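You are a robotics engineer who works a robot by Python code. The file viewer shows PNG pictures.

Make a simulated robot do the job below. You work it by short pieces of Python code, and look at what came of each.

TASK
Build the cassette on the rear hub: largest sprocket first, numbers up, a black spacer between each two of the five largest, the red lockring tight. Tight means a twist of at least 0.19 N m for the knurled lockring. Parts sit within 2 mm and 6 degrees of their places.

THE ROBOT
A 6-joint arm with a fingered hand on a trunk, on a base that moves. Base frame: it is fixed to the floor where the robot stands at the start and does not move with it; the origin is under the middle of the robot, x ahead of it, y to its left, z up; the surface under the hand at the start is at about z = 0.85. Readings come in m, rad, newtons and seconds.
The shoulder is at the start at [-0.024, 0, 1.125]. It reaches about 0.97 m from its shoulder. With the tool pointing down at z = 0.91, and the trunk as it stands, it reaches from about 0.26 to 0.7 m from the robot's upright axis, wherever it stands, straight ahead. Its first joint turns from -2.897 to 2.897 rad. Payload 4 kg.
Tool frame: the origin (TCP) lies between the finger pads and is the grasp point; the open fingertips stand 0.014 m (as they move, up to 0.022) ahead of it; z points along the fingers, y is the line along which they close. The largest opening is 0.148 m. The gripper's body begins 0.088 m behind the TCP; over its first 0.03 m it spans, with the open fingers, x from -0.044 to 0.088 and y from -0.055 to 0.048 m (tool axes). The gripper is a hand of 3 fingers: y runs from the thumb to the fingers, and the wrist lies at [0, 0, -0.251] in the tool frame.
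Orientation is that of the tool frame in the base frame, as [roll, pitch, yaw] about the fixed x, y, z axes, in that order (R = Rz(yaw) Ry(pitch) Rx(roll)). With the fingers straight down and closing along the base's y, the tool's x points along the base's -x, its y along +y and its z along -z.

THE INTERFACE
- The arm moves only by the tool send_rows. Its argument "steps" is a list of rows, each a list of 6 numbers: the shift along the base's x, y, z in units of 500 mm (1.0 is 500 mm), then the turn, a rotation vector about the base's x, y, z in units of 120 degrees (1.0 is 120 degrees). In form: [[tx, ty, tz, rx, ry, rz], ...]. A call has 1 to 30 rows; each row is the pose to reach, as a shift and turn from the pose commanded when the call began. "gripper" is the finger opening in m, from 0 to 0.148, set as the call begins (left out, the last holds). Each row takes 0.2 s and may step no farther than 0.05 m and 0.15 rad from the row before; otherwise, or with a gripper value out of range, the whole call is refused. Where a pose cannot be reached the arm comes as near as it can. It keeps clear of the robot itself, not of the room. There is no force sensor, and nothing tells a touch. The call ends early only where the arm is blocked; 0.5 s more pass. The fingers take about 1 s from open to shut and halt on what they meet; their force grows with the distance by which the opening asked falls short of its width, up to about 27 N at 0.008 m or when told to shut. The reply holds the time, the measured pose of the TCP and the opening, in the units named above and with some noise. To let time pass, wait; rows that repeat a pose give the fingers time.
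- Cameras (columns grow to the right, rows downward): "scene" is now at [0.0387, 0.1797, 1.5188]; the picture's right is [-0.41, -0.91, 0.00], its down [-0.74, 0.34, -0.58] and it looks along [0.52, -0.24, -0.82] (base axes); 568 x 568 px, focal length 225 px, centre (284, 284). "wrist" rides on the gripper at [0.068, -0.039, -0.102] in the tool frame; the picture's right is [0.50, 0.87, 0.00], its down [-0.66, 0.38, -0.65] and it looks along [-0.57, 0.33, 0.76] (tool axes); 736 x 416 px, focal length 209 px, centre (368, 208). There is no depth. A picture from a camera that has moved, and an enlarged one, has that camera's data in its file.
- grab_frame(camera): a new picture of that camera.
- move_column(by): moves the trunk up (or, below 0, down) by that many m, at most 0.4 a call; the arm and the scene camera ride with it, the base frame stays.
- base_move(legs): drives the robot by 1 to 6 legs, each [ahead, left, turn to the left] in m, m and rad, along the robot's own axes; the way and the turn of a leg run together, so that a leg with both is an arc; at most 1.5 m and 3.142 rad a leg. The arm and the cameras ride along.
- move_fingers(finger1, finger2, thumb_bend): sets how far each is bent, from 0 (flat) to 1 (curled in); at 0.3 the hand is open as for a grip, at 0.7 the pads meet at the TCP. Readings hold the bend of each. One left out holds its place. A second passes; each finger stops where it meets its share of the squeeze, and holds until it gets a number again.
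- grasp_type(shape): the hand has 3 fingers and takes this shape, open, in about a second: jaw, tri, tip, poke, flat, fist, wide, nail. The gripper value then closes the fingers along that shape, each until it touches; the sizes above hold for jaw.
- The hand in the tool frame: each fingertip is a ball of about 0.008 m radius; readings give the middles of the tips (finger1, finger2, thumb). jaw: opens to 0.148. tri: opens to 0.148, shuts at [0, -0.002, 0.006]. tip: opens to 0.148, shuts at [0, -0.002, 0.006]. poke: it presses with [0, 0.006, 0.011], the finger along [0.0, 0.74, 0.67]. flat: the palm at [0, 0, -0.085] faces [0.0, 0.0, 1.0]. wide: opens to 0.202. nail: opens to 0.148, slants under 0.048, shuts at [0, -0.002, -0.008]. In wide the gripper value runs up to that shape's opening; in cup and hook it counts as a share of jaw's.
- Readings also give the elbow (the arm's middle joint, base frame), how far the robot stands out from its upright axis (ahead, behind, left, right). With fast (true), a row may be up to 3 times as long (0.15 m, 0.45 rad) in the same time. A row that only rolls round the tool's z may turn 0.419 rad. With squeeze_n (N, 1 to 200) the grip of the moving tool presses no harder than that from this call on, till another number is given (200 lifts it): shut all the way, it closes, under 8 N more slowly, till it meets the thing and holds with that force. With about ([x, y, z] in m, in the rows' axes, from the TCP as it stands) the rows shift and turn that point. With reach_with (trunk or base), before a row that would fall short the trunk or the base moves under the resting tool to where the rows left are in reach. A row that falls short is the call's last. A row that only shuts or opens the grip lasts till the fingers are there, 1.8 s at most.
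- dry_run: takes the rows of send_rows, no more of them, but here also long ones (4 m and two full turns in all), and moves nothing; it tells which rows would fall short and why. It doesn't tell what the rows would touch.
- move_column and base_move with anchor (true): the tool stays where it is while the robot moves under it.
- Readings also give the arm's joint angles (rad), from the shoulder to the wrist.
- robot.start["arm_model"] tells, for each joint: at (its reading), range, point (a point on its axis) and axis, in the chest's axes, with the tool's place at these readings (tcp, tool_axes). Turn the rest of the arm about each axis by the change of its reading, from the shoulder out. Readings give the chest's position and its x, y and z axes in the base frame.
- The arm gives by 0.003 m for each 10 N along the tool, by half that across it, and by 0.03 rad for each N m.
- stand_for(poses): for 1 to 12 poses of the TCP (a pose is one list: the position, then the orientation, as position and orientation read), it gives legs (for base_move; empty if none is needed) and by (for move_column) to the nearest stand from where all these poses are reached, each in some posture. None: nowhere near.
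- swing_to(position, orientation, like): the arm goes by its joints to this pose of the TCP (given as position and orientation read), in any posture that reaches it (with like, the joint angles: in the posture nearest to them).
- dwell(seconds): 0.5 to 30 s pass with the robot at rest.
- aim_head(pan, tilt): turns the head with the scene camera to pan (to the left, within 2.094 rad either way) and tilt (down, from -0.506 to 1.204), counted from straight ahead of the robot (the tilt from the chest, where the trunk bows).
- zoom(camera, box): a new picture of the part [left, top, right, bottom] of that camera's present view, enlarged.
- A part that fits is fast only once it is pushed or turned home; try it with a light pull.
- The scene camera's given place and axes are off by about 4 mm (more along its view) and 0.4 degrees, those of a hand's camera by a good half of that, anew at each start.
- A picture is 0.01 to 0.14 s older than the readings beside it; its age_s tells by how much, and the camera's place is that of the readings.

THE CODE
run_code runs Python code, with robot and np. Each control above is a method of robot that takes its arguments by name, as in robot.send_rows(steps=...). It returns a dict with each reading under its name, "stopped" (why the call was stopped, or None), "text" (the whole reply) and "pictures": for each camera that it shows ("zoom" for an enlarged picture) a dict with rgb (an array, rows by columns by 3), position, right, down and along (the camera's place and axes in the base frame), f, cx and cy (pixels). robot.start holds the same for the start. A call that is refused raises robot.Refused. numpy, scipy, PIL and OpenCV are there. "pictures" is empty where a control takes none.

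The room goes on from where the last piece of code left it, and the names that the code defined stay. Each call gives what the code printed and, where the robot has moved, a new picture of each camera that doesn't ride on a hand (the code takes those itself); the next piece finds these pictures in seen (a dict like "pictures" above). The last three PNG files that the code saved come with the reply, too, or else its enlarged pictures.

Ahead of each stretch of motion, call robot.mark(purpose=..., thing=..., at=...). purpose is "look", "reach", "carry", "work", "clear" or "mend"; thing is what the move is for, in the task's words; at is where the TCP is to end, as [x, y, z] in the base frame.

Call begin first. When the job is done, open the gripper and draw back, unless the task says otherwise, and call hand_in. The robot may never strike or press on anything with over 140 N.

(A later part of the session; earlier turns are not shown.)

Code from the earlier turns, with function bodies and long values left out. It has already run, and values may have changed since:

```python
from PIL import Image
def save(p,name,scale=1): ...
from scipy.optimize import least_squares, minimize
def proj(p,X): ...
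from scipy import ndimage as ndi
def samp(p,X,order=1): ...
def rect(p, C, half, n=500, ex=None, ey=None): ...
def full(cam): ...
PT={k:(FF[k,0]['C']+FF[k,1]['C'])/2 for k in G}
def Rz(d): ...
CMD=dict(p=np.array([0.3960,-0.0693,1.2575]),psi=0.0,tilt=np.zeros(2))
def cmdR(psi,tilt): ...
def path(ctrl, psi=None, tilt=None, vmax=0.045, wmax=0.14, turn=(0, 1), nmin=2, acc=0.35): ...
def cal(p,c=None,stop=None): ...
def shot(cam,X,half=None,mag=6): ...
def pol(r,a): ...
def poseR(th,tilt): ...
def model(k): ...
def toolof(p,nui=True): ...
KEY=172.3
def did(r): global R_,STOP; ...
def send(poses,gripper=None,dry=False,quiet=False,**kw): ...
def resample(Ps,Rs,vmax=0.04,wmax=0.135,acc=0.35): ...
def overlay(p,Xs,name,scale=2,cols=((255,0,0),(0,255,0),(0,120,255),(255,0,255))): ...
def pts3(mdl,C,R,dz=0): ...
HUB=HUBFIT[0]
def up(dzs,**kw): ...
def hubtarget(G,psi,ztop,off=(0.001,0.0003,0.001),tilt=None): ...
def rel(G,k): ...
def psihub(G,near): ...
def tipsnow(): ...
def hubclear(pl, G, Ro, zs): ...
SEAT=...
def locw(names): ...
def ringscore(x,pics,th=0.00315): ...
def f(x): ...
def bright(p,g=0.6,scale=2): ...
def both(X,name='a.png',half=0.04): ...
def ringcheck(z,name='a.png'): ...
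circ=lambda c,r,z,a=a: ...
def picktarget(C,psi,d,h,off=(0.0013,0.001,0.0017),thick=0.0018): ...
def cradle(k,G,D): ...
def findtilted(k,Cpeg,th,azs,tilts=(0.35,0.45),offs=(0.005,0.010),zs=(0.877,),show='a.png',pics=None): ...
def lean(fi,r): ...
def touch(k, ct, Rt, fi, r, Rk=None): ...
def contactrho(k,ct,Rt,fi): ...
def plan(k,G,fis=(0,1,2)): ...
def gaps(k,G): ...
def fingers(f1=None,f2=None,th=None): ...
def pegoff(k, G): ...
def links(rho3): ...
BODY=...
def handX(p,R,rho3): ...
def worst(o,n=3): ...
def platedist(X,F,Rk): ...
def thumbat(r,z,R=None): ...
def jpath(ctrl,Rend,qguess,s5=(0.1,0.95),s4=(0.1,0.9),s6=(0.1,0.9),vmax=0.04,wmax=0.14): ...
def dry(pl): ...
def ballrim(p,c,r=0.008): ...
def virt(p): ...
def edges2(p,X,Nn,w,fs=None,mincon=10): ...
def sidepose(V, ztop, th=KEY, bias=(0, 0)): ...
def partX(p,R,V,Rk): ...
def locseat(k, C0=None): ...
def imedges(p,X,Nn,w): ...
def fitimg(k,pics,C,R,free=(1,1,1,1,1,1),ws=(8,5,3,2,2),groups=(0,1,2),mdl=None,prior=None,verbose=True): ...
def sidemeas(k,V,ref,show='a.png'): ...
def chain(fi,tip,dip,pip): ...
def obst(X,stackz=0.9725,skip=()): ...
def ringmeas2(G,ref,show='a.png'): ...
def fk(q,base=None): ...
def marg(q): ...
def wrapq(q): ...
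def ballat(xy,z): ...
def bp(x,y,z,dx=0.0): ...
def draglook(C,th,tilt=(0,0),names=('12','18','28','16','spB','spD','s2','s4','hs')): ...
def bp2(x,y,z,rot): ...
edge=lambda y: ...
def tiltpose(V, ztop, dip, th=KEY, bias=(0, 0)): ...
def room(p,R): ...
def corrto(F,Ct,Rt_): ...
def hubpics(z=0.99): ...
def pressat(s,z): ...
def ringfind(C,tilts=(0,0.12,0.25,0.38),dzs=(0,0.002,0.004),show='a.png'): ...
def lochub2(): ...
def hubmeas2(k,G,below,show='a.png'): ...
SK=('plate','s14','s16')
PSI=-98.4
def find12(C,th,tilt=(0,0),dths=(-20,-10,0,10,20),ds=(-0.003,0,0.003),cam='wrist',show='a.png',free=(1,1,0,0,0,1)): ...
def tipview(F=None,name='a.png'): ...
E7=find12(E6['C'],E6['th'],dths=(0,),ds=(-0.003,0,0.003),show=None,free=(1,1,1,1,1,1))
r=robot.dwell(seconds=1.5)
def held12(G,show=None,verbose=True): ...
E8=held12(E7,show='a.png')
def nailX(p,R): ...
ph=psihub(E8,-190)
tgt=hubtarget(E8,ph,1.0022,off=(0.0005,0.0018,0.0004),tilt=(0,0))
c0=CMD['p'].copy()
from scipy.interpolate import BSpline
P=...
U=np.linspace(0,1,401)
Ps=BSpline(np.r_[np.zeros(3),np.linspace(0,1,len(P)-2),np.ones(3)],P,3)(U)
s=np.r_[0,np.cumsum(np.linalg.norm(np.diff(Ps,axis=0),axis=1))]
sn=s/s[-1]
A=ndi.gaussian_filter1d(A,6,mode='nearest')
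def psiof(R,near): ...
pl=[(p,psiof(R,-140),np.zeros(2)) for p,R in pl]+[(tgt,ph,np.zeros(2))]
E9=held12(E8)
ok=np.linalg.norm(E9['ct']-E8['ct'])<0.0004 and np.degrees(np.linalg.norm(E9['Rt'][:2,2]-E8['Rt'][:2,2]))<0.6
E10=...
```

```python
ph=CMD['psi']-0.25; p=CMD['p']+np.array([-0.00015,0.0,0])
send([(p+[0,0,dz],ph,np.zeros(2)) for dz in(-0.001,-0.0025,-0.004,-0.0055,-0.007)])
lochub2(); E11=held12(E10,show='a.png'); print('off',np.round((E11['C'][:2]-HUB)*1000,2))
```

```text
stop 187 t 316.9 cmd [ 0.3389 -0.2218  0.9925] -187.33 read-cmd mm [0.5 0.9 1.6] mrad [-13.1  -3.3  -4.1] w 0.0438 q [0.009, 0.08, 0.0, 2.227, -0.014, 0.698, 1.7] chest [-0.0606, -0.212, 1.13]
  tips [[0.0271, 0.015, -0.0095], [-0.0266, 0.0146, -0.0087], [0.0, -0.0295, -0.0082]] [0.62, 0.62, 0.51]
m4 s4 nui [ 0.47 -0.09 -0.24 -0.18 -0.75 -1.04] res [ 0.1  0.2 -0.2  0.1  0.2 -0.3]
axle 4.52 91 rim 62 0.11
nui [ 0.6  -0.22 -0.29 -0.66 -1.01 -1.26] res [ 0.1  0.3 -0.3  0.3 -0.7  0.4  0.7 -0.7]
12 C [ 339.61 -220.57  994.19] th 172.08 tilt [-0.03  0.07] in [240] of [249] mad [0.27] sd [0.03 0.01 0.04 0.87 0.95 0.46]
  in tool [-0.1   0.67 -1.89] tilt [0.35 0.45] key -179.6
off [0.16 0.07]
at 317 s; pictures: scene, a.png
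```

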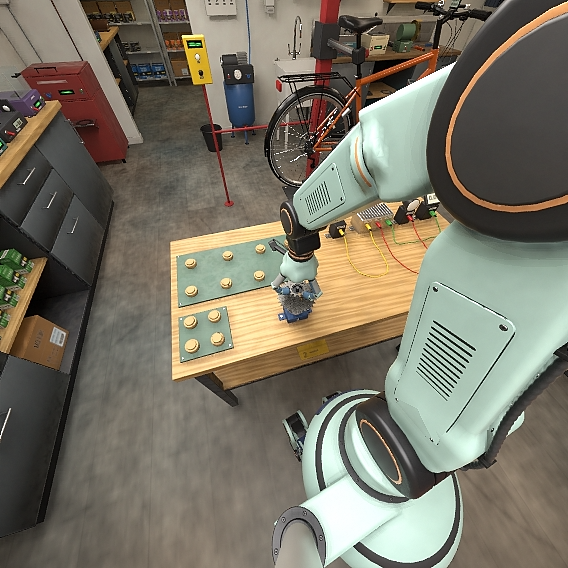

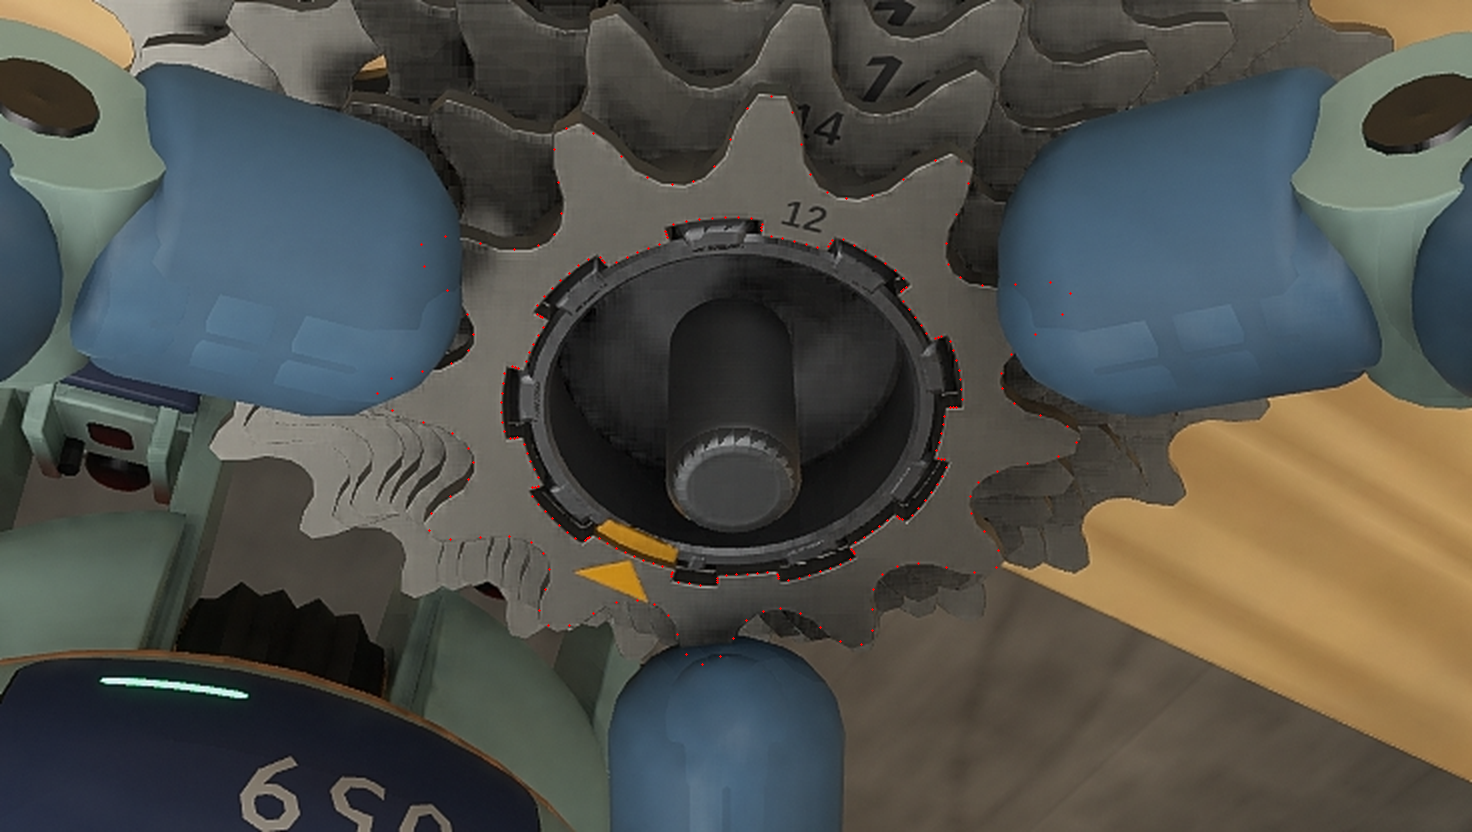

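```python
robot.mark(purpose='clear',thing='12-tooth sprocket',at=[float(x) for x in CMD['p']+[0,0,0.04]])
up([-0.0004,-0.0004,0.002,0.012,0.028,0.04],gripper=0.054)
lochub2()
pw=shot('wrist',np.r_[HUB,0.9883],0.045)
Fw=fitimg('12',[pw],np.r_[HUB,0.9934],Rz(KEY),groups=(0,1),ws=(10,7,5,3,2)); Fr=fitimg('14',[pw],np.r_[Fw['C'][:2],0.9882],Rz(KEY),groups=(1,),ws=(6,4,3,2))
print('step',(Fw['C'][2]-Fr['C'][2])*1000); overlay(pw,[pts3(model('12'),Fw['C'],Fw['R'])],'a.png')
ps=shot('scene',np.r_[HUB,0.98],0.05); save(ps,'b.png',2)
ps=shot('scene',PT['lock'],0.03); u,v=proj(ps,PT['lock'])[0]; Image.fromarray(ps['rgb'][int(v)-70:int(v)+90,int(u)-80:int(u)+80]).resize((960,960),Image.LANCZOS).save('c.png')
```

```text
stop 188 t 319.1 cmd [ 0.3389 -0.2218  1.0325] -187.33 read-cmd mm [1.1 0.8 0.9] mrad [-10.5  -6.7  -3.1] w 0.0541 q [0.01, 0.007, 0.0, 2.18, -0.012, 0.817, 1.696] chest [-0.0607, -0.212, 1.13]
  tips [[0.0298, 0.0163, -0.005], [-0.0305, 0.0175, -0.0039], [-0.0001, -0.0356, -0.0043]] [0.58, 0.58, 0.47]
m4 s4 nui [ 0.3  -0.13 -1.06  1.38 -0.24 -1.13] res [ 0.4  0.2 -0.4  0.3  0.2 -0.5]
axle 4.51 113 rim 74 0.09
nui [ 0.36 -0.16 -1.07  1.27 -0.35 -1.22] res [ 0.4  0.3 -0.5  0.3 -0.1 -0.3  0.2 -0.2]
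12 C [ 339.56 -220.61  992.93] th 172.17 tilt [ 0.02 -0.01] in [257] of [260] mad [0.21] sd [0.04 0.02 0.07 1.48 1.52 0.57]
14 C [ 339.49 -220.46  987.72] th 172.23 tilt [0.03 0.15] in [77] of [98] mad [0.2] sd [0.05 0.02 0.11 2.17 2.13 0.75]
step 5.215681670780348
at 319 s; pictures: scene, a.png, b.png, c.png
```

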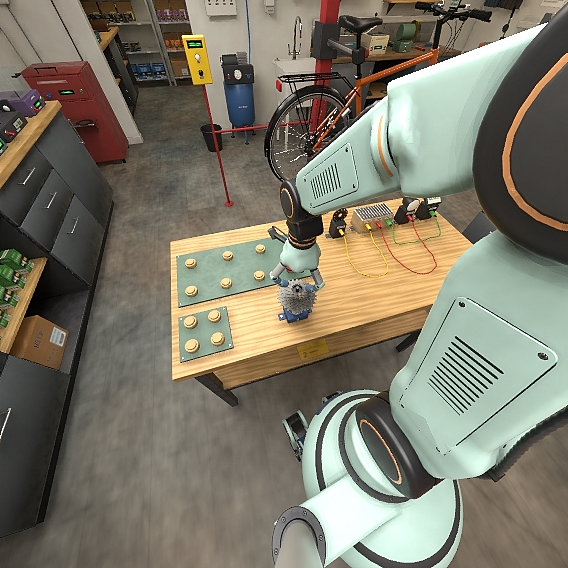

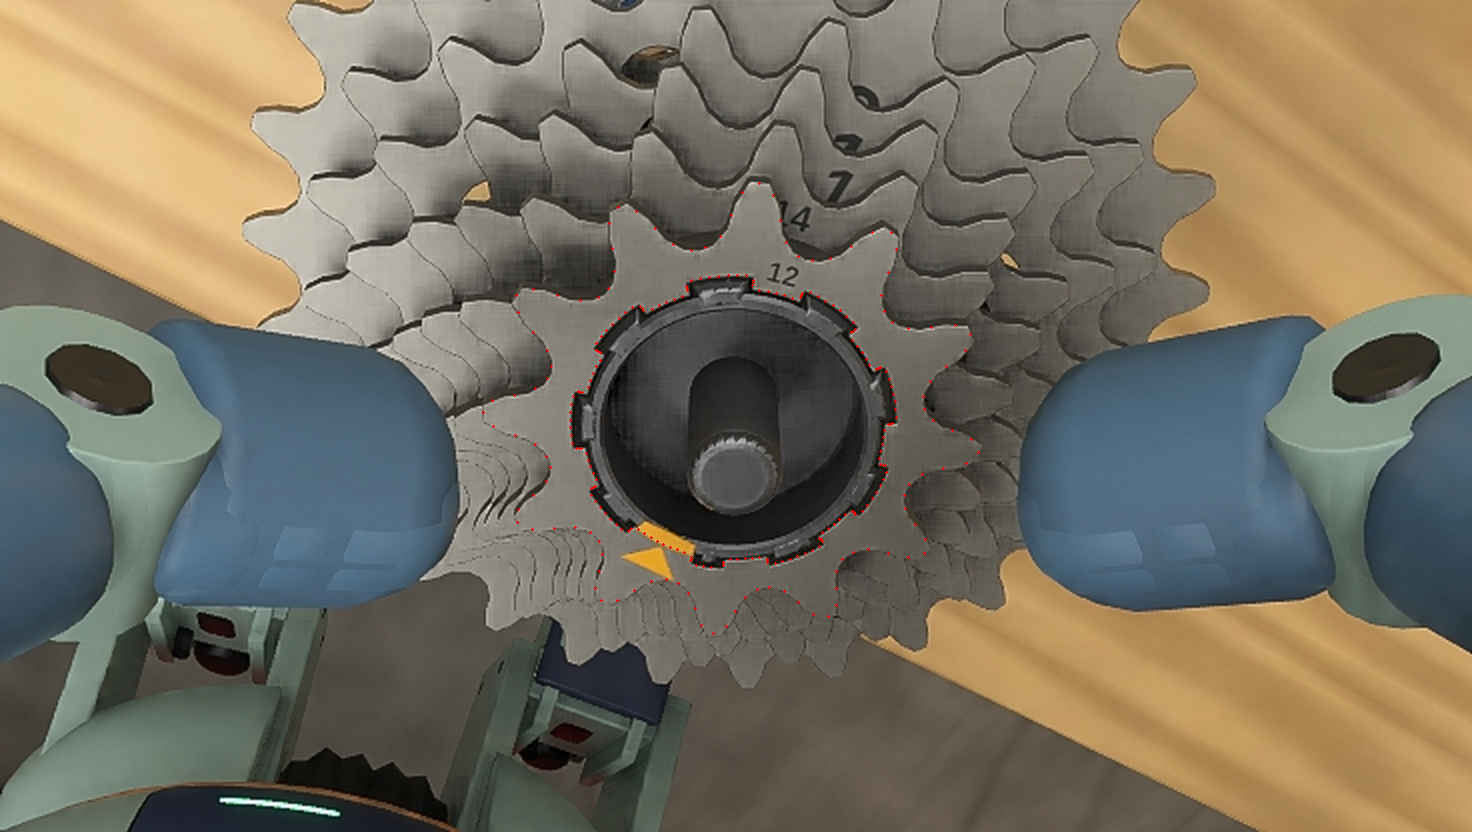

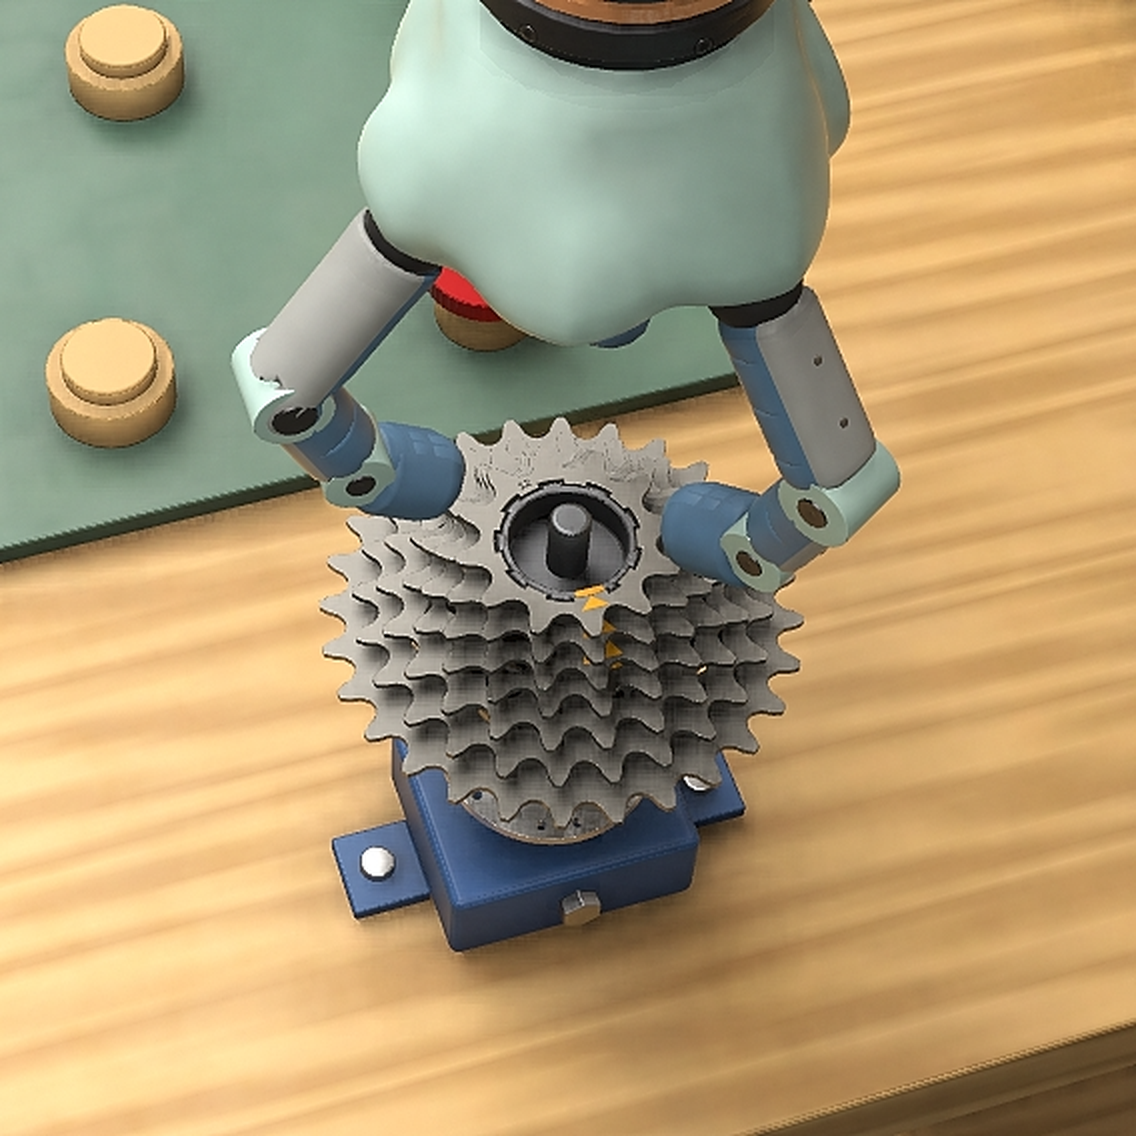

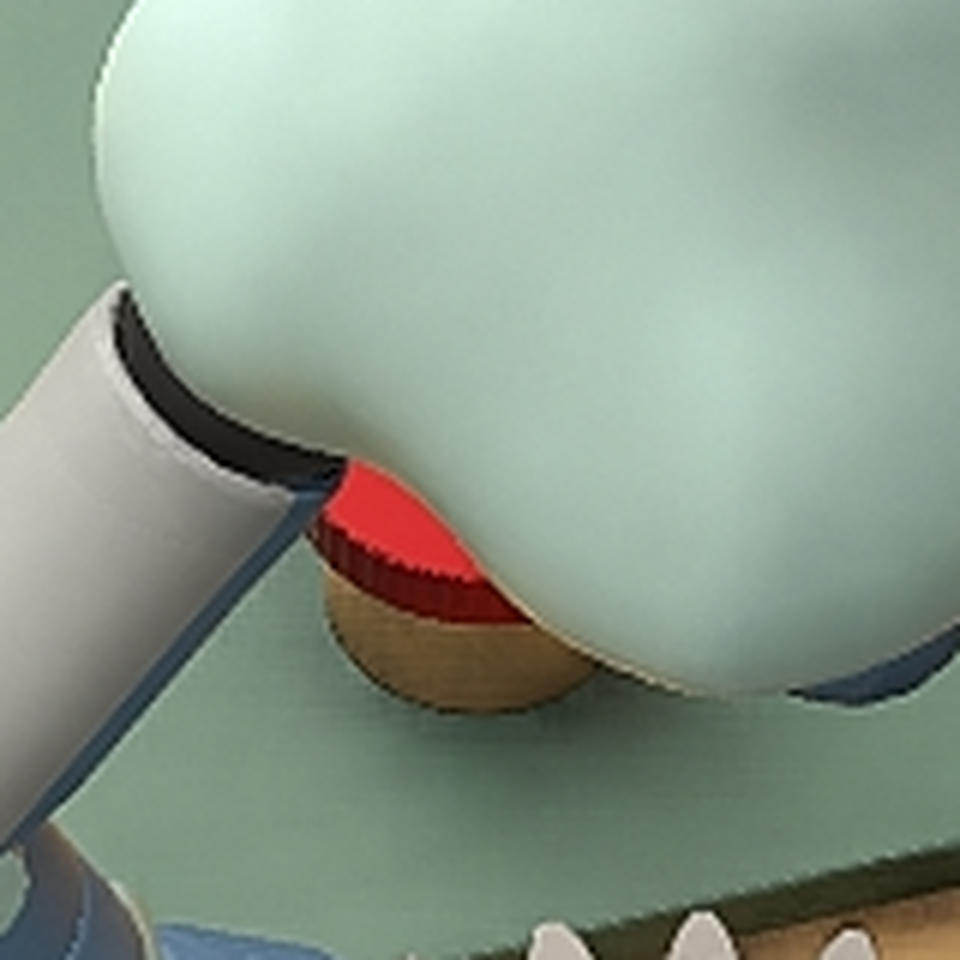

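```python
SEAT['12']=dict(C=np.array([0.3395,-0.2206,0.9932]),th=172.2,tilt=np.zeros(2))
LK=PT['lock'].copy(); PSL=-50.0; tgt=LK+np.array([-0.0008,-0.0015,0.0046+0.016]); c0=CMD['p']
pl=path([c0+[0.03,-0.012,0.006],[0.45,-0.262,1.03],[tgt[0],tgt[1],0.985],tgt+[0,0,0.03],tgt],psi=PSL,turn=(0.0,0.93),vmax=0.04,wmax=0.148)
for i,(p,a,t) in enumerate(pl): print(np.round(p,3),round(a),worst(obst(handX(p,cmdR(a,t),[max(0.038,0.082-0.012*i)]*3),skip=SK),1),end=' | ')
r=dry(pl); print(len(pl),r); assert r.startswith('every')
assert min(obst(handX(p,cmdR(a,t),[max(0.038,0.082-0.012*i)]*3))['hub'] for i,(p,a,t) in enumerate(pl))>12
robot.mark(purpose='reach',thing='red lockring',at=[float(x) for x in tgt-[0,0,0.016]])
r=robot.grasp_type(shape='jaw'); did(r)
send(pl,gripper=0.058,squeeze_n=200)
locw(['12','24','16','m3','m4','hs2','28'])
pw=shot('wrist',LK,0.03); save(pw,'a.png',2)
ps=shot('scene',LK,0.03); u,v=proj(ps,LK)[0]; Image.fromarray(ps['rgb'][int(v)-90:int(v)+90,int(u)-90:int(u)+90]).resize((1080,1080),Image.LANCZOS).save('b.png')
```

```text
[ 0.348 -0.226  1.034] -184 [('hub', 52.4)] | [ 0.363 -0.231  1.035] -178 [('hub', 40.5)] | [ 0.379 -0.237  1.035] -170 [('hub', 34.5)] | [ 0.392 -0.242  1.034] -161 [('hub', 30.8)] | [ 0.405 -0.246  1.033] -153 [('hub', 31.8)] | [ 0.417 -0.251  1.03 ] -145 [('hub', 34.1)] | [ 0.428 -0.255  1.028] -137 [('hub', 37.6)] | [ 0.439 -0.259  1.025] -128 [('hub', 42.0)] | [ 0.449 -0.263  1.021] -120 [('hub', 46.5)] | [ 0.459 -0.266  1.017] -112 [('hub', 49.0)] | [ 0.469 -0.27   1.011] -104 [('hub', 51.4)] | [ 0.478 -0.274  1.004] -95 [('hub', 55.8)] | [ 0.486 -0.277  0.996] -87 [('hub', 62.0)] | [ 0.494 -0.28   0.985] -79 [('hub', 69.2)] | [ 0.499 -0.283  0.973] -71 [('lock', 71.3)] | [ 0.503 -0.284  0.957] -62 [('lock', 56.7)] | [ 0.505 -0.285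  0.938] -54 [('lock', 38.3)] | [ 0.506 -0.285  0.919] -50 [('lock', 21.1)] | [ 0.506 -0.285  0.908] -50 [('lock', 11.9)] | 19 every row is in reach
stop 190 t 324.3 cmd [ 0.5055 -0.2853  0.9075] -50.0 read-cmd mm [-1.   2.   1.3] mrad [ 6.8 -0.3  0.1] w 0.0579 q [0.133, 0.583, 0.0, 1.665, 0.037, 0.763, -0.859] chest [-0.0604, -0.2119, 1.13]
  tips [[0.0323, 0.0182, 0.0059], [-0.0324, 0.0181, 0.0065], [0.0004, -0.0368, 0.0059]] [0.54, 0.54, 0.54]
12 14.01 m3 3.02 m4 2.96 28 14.12 nui [ 0.57 -0.05  1.39  0.93 -0.64 -0.94] res [-0.   0.3  0.5  0.   0.1 -0.1 -0.2 -0.2]
at 324 s; pictures: scene, a.png, b.png
```

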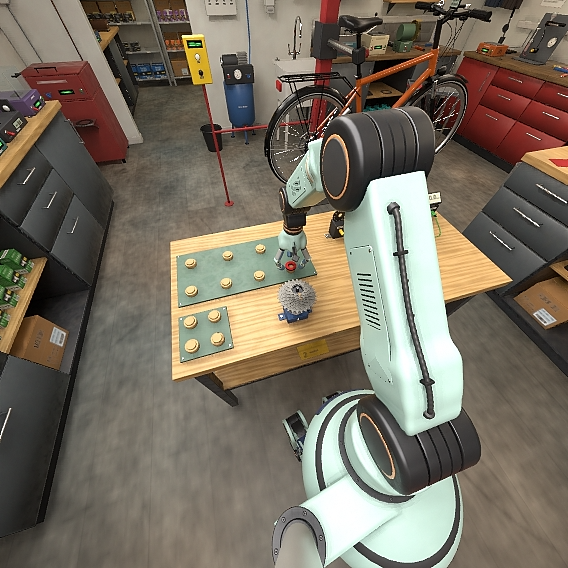

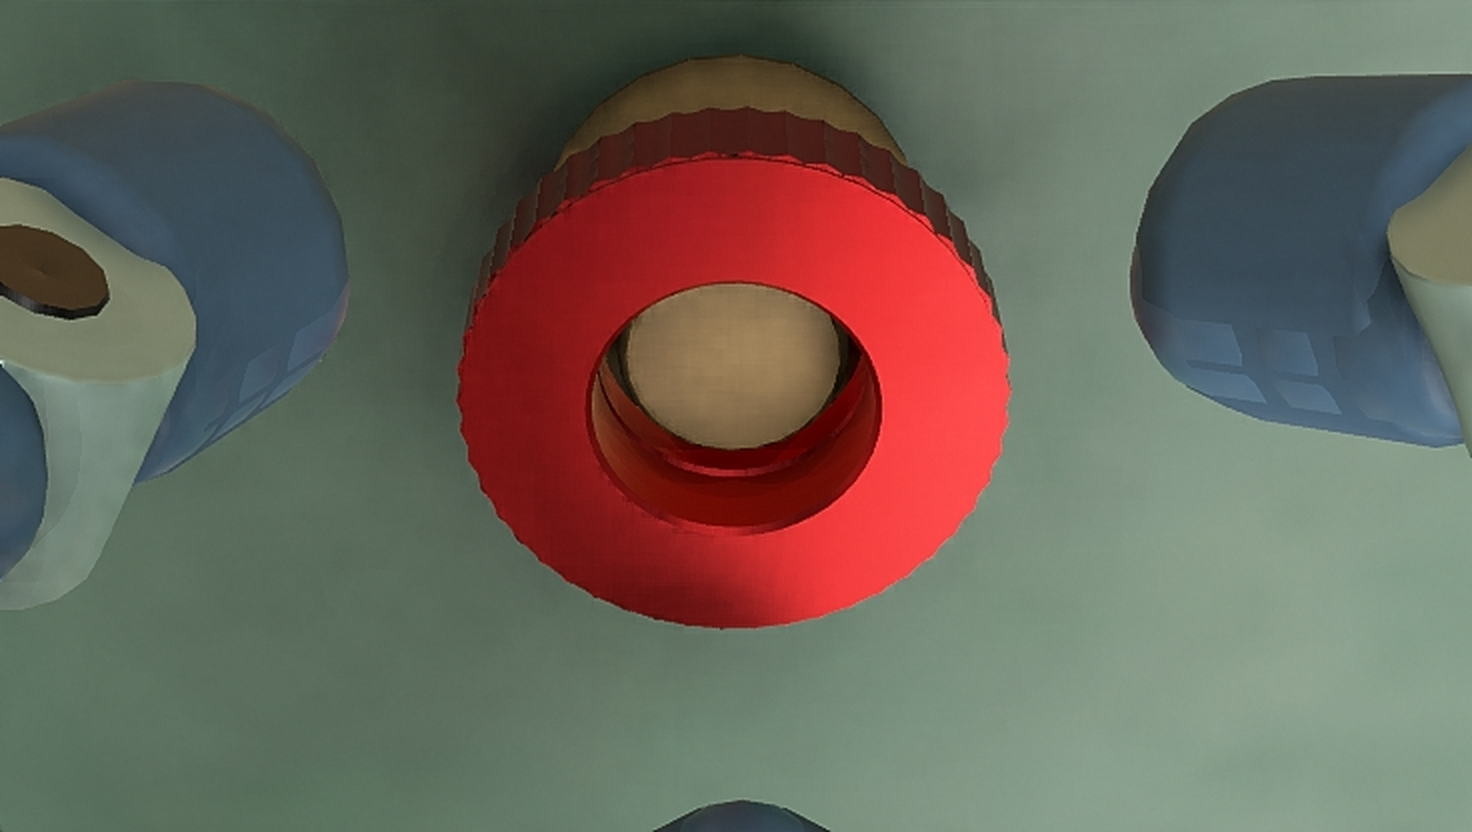

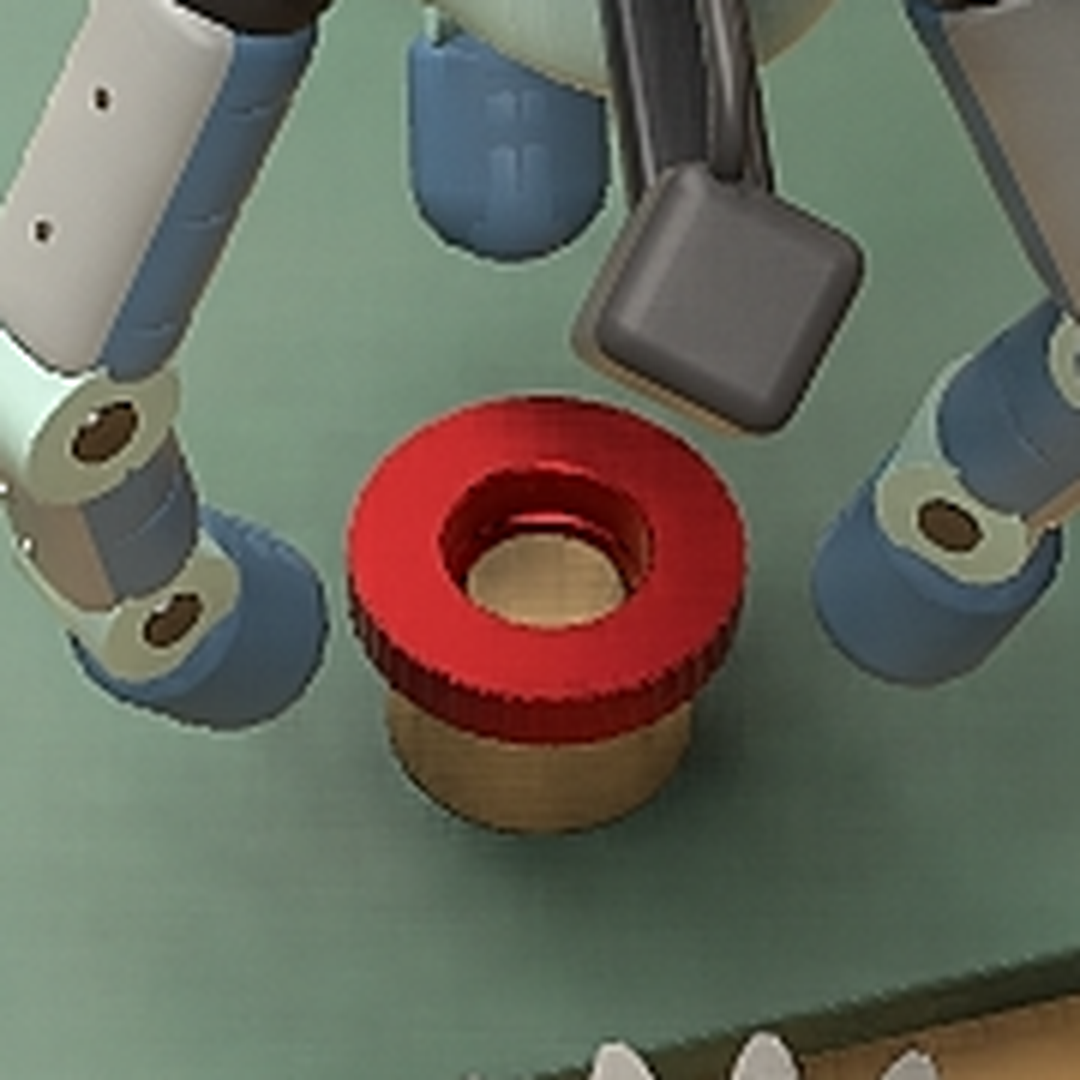

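```python
red=lambda c:c[...,0]-c[...,1]
def lockedges(p,C,R,ri,ro,w):
    # image points on the bore's top edge and on the outline of the top face
    out=[]; an=np.linspace(0,2*np.pi,144,endpoint=False); D=np.cos(an)[:,None]*R[:,0]+np.sin(an)[:,None]*R[:,1]
    px=np.linalg.norm(C-p['position'])/p['f']; w=max(w,2.5*px); s=np.linspace(-w,w,61)
    for r,sg in((ri,1),(ro,-1)):
        v=samp(p,C+D[:,None]*(r+s)[None,:,None]); ok=~np.isnan(v).any((1,2)); v=np.nan_to_num(v); ins=v[:,-1] if sg>0 else v[:,0]
        ok&=(ins[:,0]>1.8*ins[:,1])&(ins[:,0]>45)
        d=np.linalg.norm(v-ins[:,None],axis=2); d=ndi.gaussian_filter1d(d,max(0.7,0.4*px/(s[1]-s[0])),axis=1,mode='nearest')
        if sg>0: d=d[:,::-1]
        g=np.gradient(d,axis=1); pk=(g[:,1:-1]>=g[:,:-2])&(g[:,1:-1]>=g[:,2:])&(g[:,1:-1]>0.6*g.max(1,keepdims=True)); k=pk.argmax(1)+1; i=np.arange(len(k)); a,b,c=g[i,k-1],g[i,k],g[i,k+1]
        e=s[k]+np.clip(0.5*(a-c)/np.minimum(a-2*b+c,-1e-9),-1,1)*(s[1]-s[0]); e=-e if sg>0 else e
        ok&=pk.any(1)&(d.max(1)>25); out.append((C+D*(r+e)[:,None])[ok])
    return out
LR=[0.0112,0.0207]
def lockfit(pics,C,tilt=(0,0),free=(1,1,1,1,1,0,0),ws=(0.002,0.0012,0.0008,0.0006),show=None,verbose=True):
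    x=np.array([*C,*tilt,*LR],float); free=np.array(free,bool)
    for w in ws:
        R=poseR(0,x[3:5]); E=[(p,lockedges(p,x[:3],R,x[5],x[6],w)) for p in pics]
        def f(y,raw=False):
            z=x.copy(); z[free]=y; R=poseR(0,z[3:5]); out=[]
            for p,ee in E:
                o=np.array(p['position']); ol=(o-z[:3])@R
                for e,r in zip(ee,z[5:]):
                    dl=(e-o)@R; q=ol+dl*(-ol[2]/dl[:,2])[:,None]; out.append(np.hypot(q[:,0],q[:,1])-r)
            if raw: return out
            r=np.concatenate(out)/0.00012; return np.sign(r)*np.sqrt(np.log1p((r/1.5)**2))*1.5
        o=least_squares(f,x[free],x_scale=1e-3); x[free]=o.x
    res=f(o.x,True); F=dict(C=x[:3].copy(),tilt=x[3:5].copy(),R=poseR(0,x[3:5]),r=x[5:].copy())
    if verbose: print('lock C',np.round(x[:3]*1000,2),'tilt',np.round(np.degrees(x[3:5]),2),'r',np.round(x[5:]*1000,2),'n',[int((np.abs(r)<0.0003).sum()) for r in res],'med',[round(float(np.median(r))*1000,2) for r in res if len(r)])
    for p in pics:
        if p['cam']=='wrist':
            t,R=toolof(p); F['ct']=(F['C']-t)@R; F['Rt']=R.T@F['R']; F['pw']=p
            if verbose: print('  in tool',np.round(F['ct']*1000,2),'tilt',np.round(np.degrees(F['Rt'][:2,2]),2),'true-cmd',np.round((t-CMD['p'])*1000,1))
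            if show:
                an=np.linspace(0,6.283,90); cr=lambda r,dz=0:F['C']+np.c_[r*np.cos(an),r*np.sin(an),np.full(90,dz)]@F['R'].T
                overlay(p,[np.r_[cr(x[5]),cr(x[6])],cr(x[6],-0.008)],show,cols=((0,255,255),(255,255,0)))
    return F
K1=lockfit([pw,ps],LK,free=(1,1,1,1,1,1,1),show='a.png')
Image.fromarray(rect(pw,K1['C'],0.026,1000)).save('b.png')
```

```text
lock C [ 506.71 -284.36  886.12] tilt [-0.13  0.53] r [10.94 20.19] n [130, 139, 92, 105] med [0.02, -0.08, -0.05, 0.14]
  in tool [-1.56  0.49 21.76] tilt [0.11 0.74] true-cmd [-0.2  1.6  0.4]
at 324 s; pictures: a.png, b.png
```

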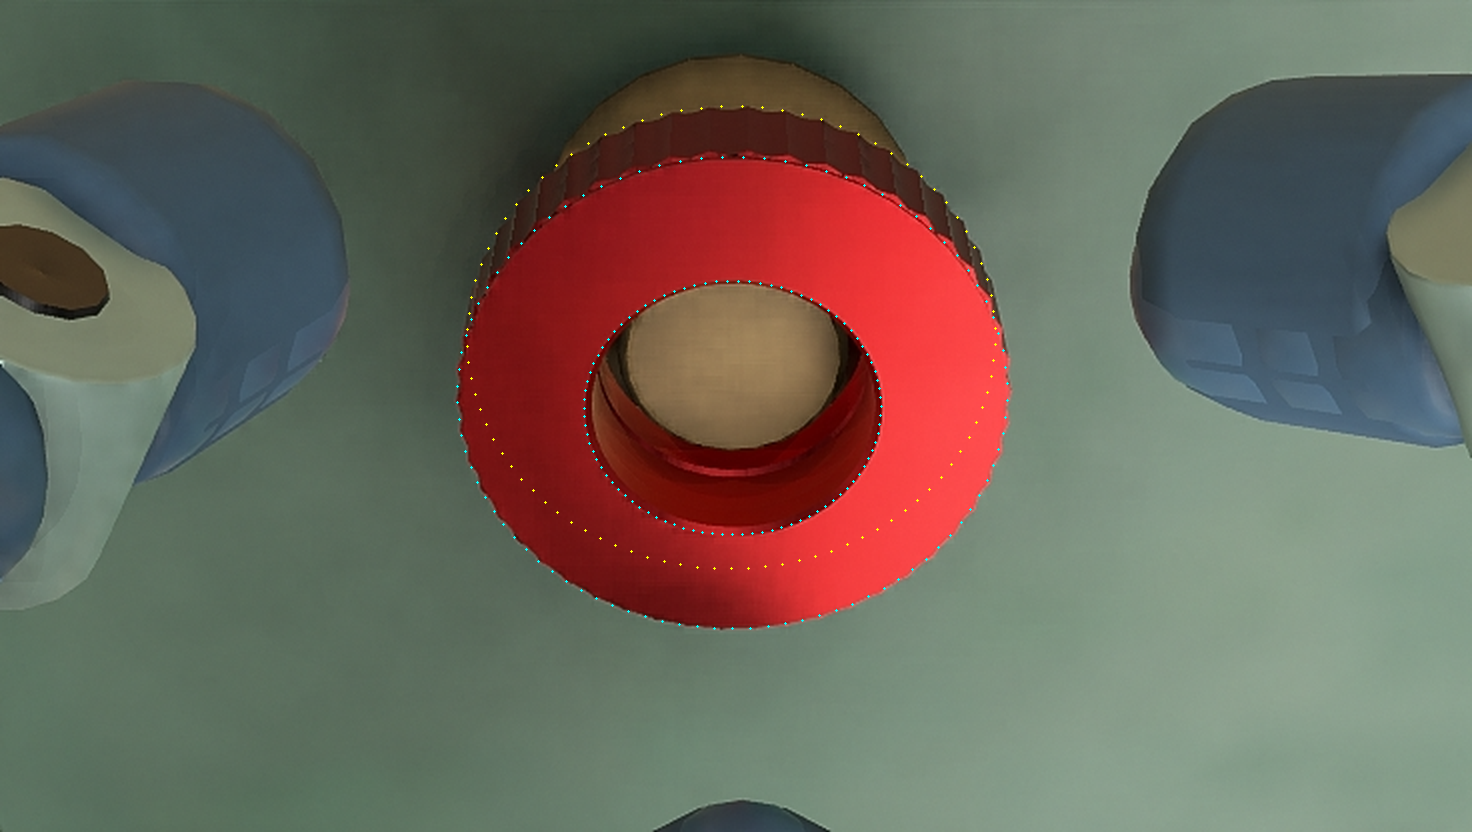

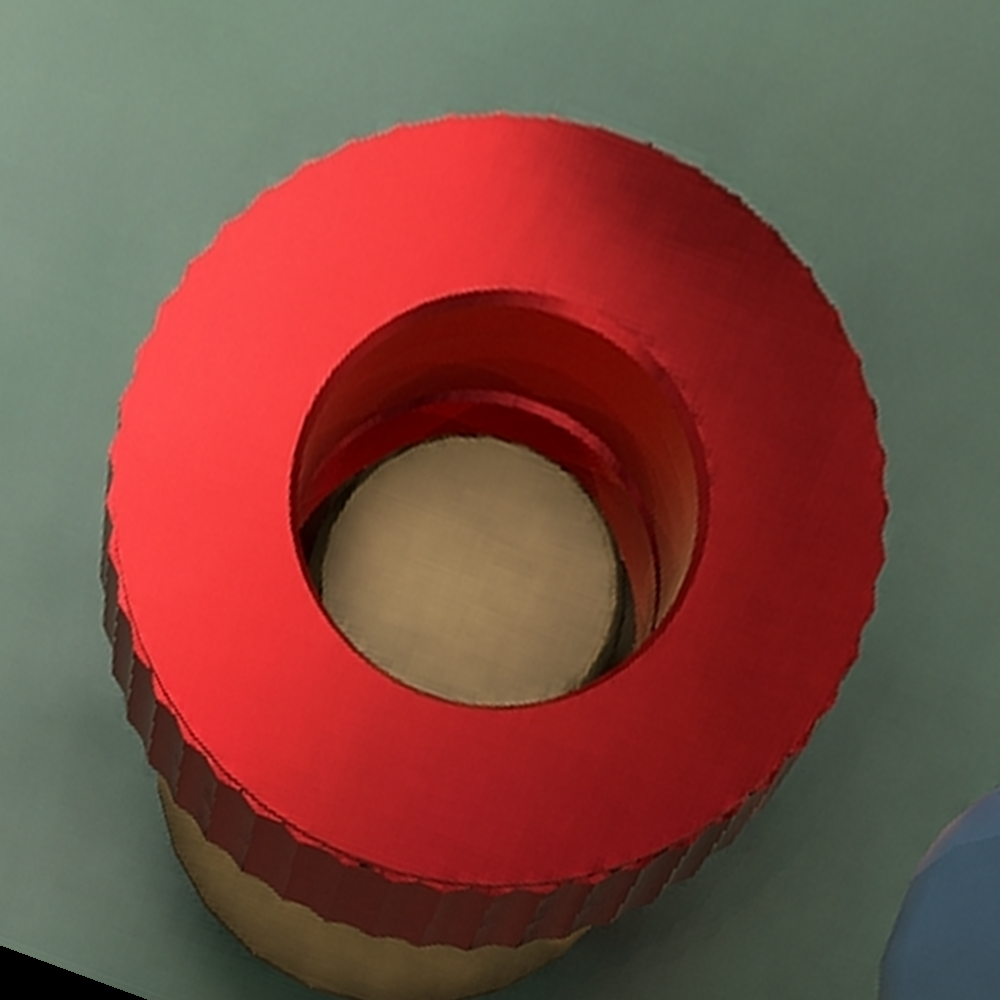

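```python
LR=[0.01092,0.02015]
K1=lockfit([pw],K1['C'],free=(1,1,1,0,0,0,0))
dl=CMD['R']@(K1['ct']-np.array([0.0001,0.0008,0.0043])); p=CMD['p']+dl; print(dl*1000)
send([(p+[0,0,dz],PSL,np.zeros(2)) for dz in(0.011,0.004,0.0)],gripper=0.050,quiet=True)
def lockheld(G,show=None,world=False,**kw):
    P=cal(dict(full('wrist'),cam='wrist')); t,R=toolof(P); C=G['C'] if world else t+R@G['ct']; Rp=G['R'] if world else R@G['Rt']
    pw=shot('wrist',C,0.026); return lockfit([pw],C,tilt=(-Rp[1,2],Rp[0,2]),show=show,**kw)
K2=lockheld(K1,world=True,free=(1,1,1,0,0,0,0),ws=(0.003,0.002,0.0012,0.0008,0.0006))
dl=CMD['R']@(K2['ct']-np.array([0.0001,0.0008,0.0043])); print(dl*1000); assert np.linalg.norm(dl)<0.003
send([(CMD['p']+0.7*dl,PSL,np.zeros(2))]*3,gripper=0.036,squeeze_n=7)
K3=lockheld(K2,world=True,show='a.png',ws=(0.003,0.002,0.0012,0.0008,0.0006)); print(np.hypot(*tipsnow()[:,:2].T))
```

```text
lock C [ 506.94 -284.41  885.71] tilt [0. 0.] r [10.92 20.15] n [129, 138] med [0.03, -0.04]
  in tool [-1.75  0.64 22.17] tilt [0.35 0.25] true-cmd [-0.2  1.6  0.4]
[  1.0642  -1.5201 -17.866 ]
lock C [ 508.15 -285.9   886.26] tilt [-0.  0.] r [10.92 20.15] n [136, 138] med [0.04, -0.05]
  in tool [0.45 0.71 3.7 ] tilt [0.28 0.41] true-cmd [1.3 0.1 0.3]
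[-0.2941  0.2049  0.6014]
stop 192 t 326.7 cmd [ 0.5064 -0.2867  0.8901] -50.0 read-cmd mm [1.  1.3 0.5] mrad [ 6.8 -0.3 -3.9] w 0.0388 q [0.134, 0.618, 0.0, 1.66, 0.038, 0.731, -0.86] chest [-0.0606, -0.2119, 1.13]
  tips [[0.0227, 0.0134, 0.0056], [-0.0218, 0.0129, 0.0048], [-0.0004, -0.025, 0.0044]] [0.6, 0.61, 0.6]
lock C [ 508.84 -285.19  887.61] tilt [0.42 0.31] r [10.92 20.15] n [135, 113] med [0.03, -0.05]
  in tool [0.32 1.24 2.87] tilt [-0.25  0.37] true-cmd [1.7 0.4 0.4]
[0.0264 0.0253 0.025 ]
at 327 s; pictures: scene, a.png
```

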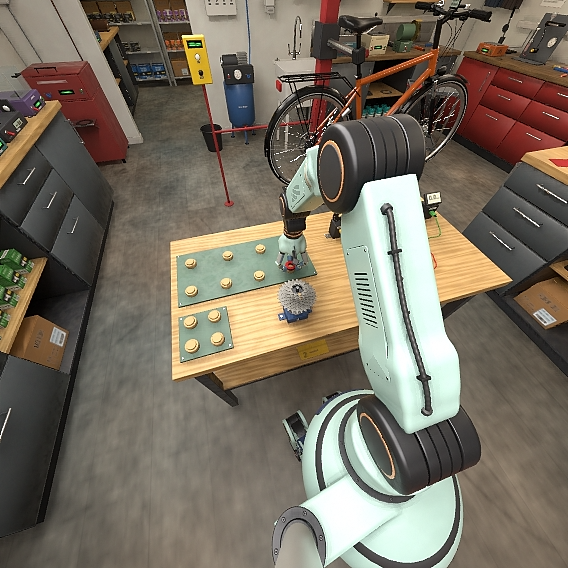

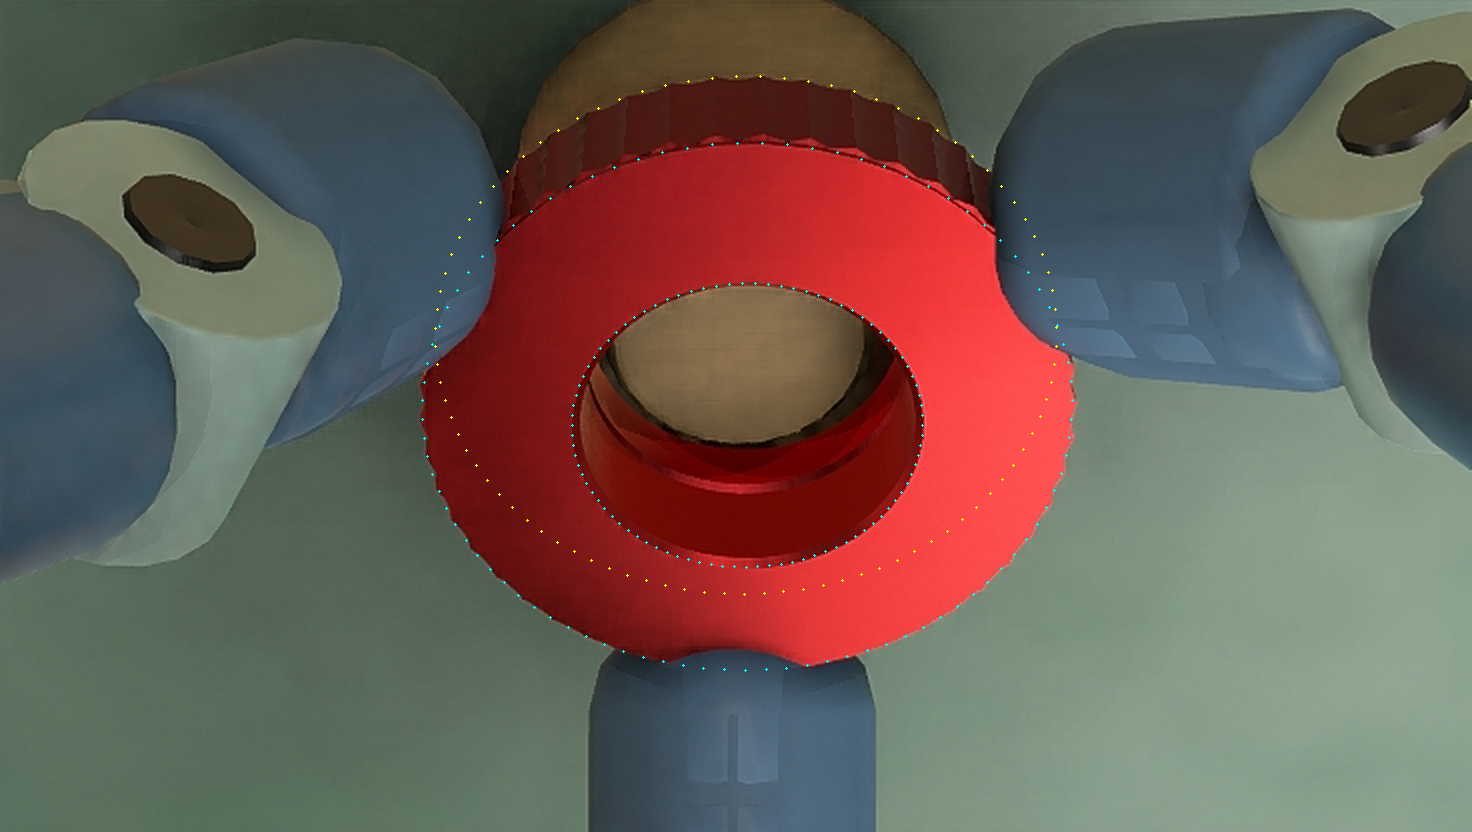

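```python
ph=74.0; tgt=hubtarget(K3,ph,1.0105,off=(0.0005,0.0015,0.0003),tilt=(0,0))
robot.mark(purpose='carry',thing='red lockring onto the hub',at=[float(x) for x in tgt-[0,0,0.004]])
p0=CMD['p'].copy()
send([(p0+[-0.0002,0,dz],PSL,np.zeros(2)) for dz in(0.0015,0.0045)],quiet=True)
K4=lockheld(K3)
ok=np.linalg.norm(K4['ct']-K3['ct'])<0.0006 and np.degrees(np.linalg.norm(K4['Rt'][:2,2]-K3['Rt'][:2,2]))<1.2; print('steady',ok)
c0=CMD['p']
pl=path([c0+[0,0,0.035],c0+[-0.01,0.004,0.10],[0.44,-0.26,1.045],[tgt[0]+0.006,tgt[1]-0.002,1.05],tgt+[0,0,0.022],tgt+[0,0,0.004]],psi=ph,tilt=(0,0),turn=(0.025,0.93),vmax=0.03,wmax=0.146,acc=0.3)+[(tgt,ph,np.zeros(2))]
hb=[obst(handX(p,cmdR(a,t),[0.026]*3))['hub'] for p,a,t in pl]; print(len(pl),hb); print(hubclear(pl,dict(ct=K3['ct']+[0,0,0.009]),0.021,0)[1]); r=dry(pl); print(r)
if ok and r.startswith('every') and min(hb[:-3])>10:
    send(pl); lochub2(); K5=lockheld(K4,show='a.png'); print('off',np.round((K5['C'][:2]-HUB)*1000,2))
    ps=shot('scene',K5['C'],0.04); Ks=lockfit([ps],K5['C'],K5['tilt'],free=(1,1,0,0,0,0,0)); print('scene off',np.round((Ks['C'][:2]-HUB)*1000,2)); save(ps,'b.png',1.5)
```

```text
lock C [ 506.95 -285.46  890.15] tilt [0.36 0.39] r [10.92 20.15] n [136, 113] med [0.04, -0.04]
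  in tool [0.29 1.23 2.89] tilt [-0.29  0.36] true-cmd [ 0.   0.2 -1.5]
steady True
20 [38.2, 52.1, 67.4, 70.3, 64.7, 61.7, 61.1, 62.3, 62.6, 59.4, 56.9, 52.9, 47.4, 43.2, 40.4, 35.6, 27.0, 16.9, 9.8, 5.8]
[ 141.  140.  137.  133.  128.  121.  114.  104.   94.   83.   71.   60.   48.   37.   29.   27. 1000. 1000. 1000. 1000.]
every row is in reach
stop 194 t 331.8 cmd [ 0.3402 -0.2222  1.0131] 74.0 read-cmd mm [-0.   2.7  1.3] mrad [ 0. 11. -2.] w 0.0388 q [0.017, 0.049, 0.0, 2.19, 0.003, 0.78, -2.885] chest [-0.0604, -0.212, 1.13]
  tips [[0.0227, 0.0134, 0.0056], [-0.0218, 0.0129, 0.0048], [-0.0004, -0.025, 0.0044]] [0.6, 0.61, 0.6]
12 16 28 18 spD spB s2 s4 nui [-0.77  0.35 -0.01  1.09  0.1  -0.16] res [ 0.2 -0.   0.2  0.2 -0.4 -0.3 -0.5  0.1  0.3  0.1  0.2  0.1  0.6 -0.3  0.6 -0.3 -0.6  0.3]
axle 4.25 102 rim 73 0.26
nui [-0.26 -0.11  0.09  0.16 -1.01 -1.06] res [-0.6  0.4  0.   0.7  0.2 -0.5 -0.7 -0.1 -0.2  0.1 -0.2 -0.   0.3 -0.4  0.2 -0.1 -1.3 -0.9  1.4  3.5]
lock C [ 339.23 -220.95 1010.29] tilt [-0.39  0.33] r [10.92 20.15] n [133, 110] med [0.03, -0.04]
  in tool [0.22 1.23 2.88] tilt [-0.34  0.32] true-cmd [0.3 1.1 0.1]
off [-0.22 -0.3 ]
lock C [ 339.22 -220.75 1010.29] tilt [-0.39  0.33] r [10.92 20.15] n [116, 83] med [-0.13, -0.0]
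scene off [-0.22 -0.1 ]
at 332 s; pictures: scene, a.png, b.png
```

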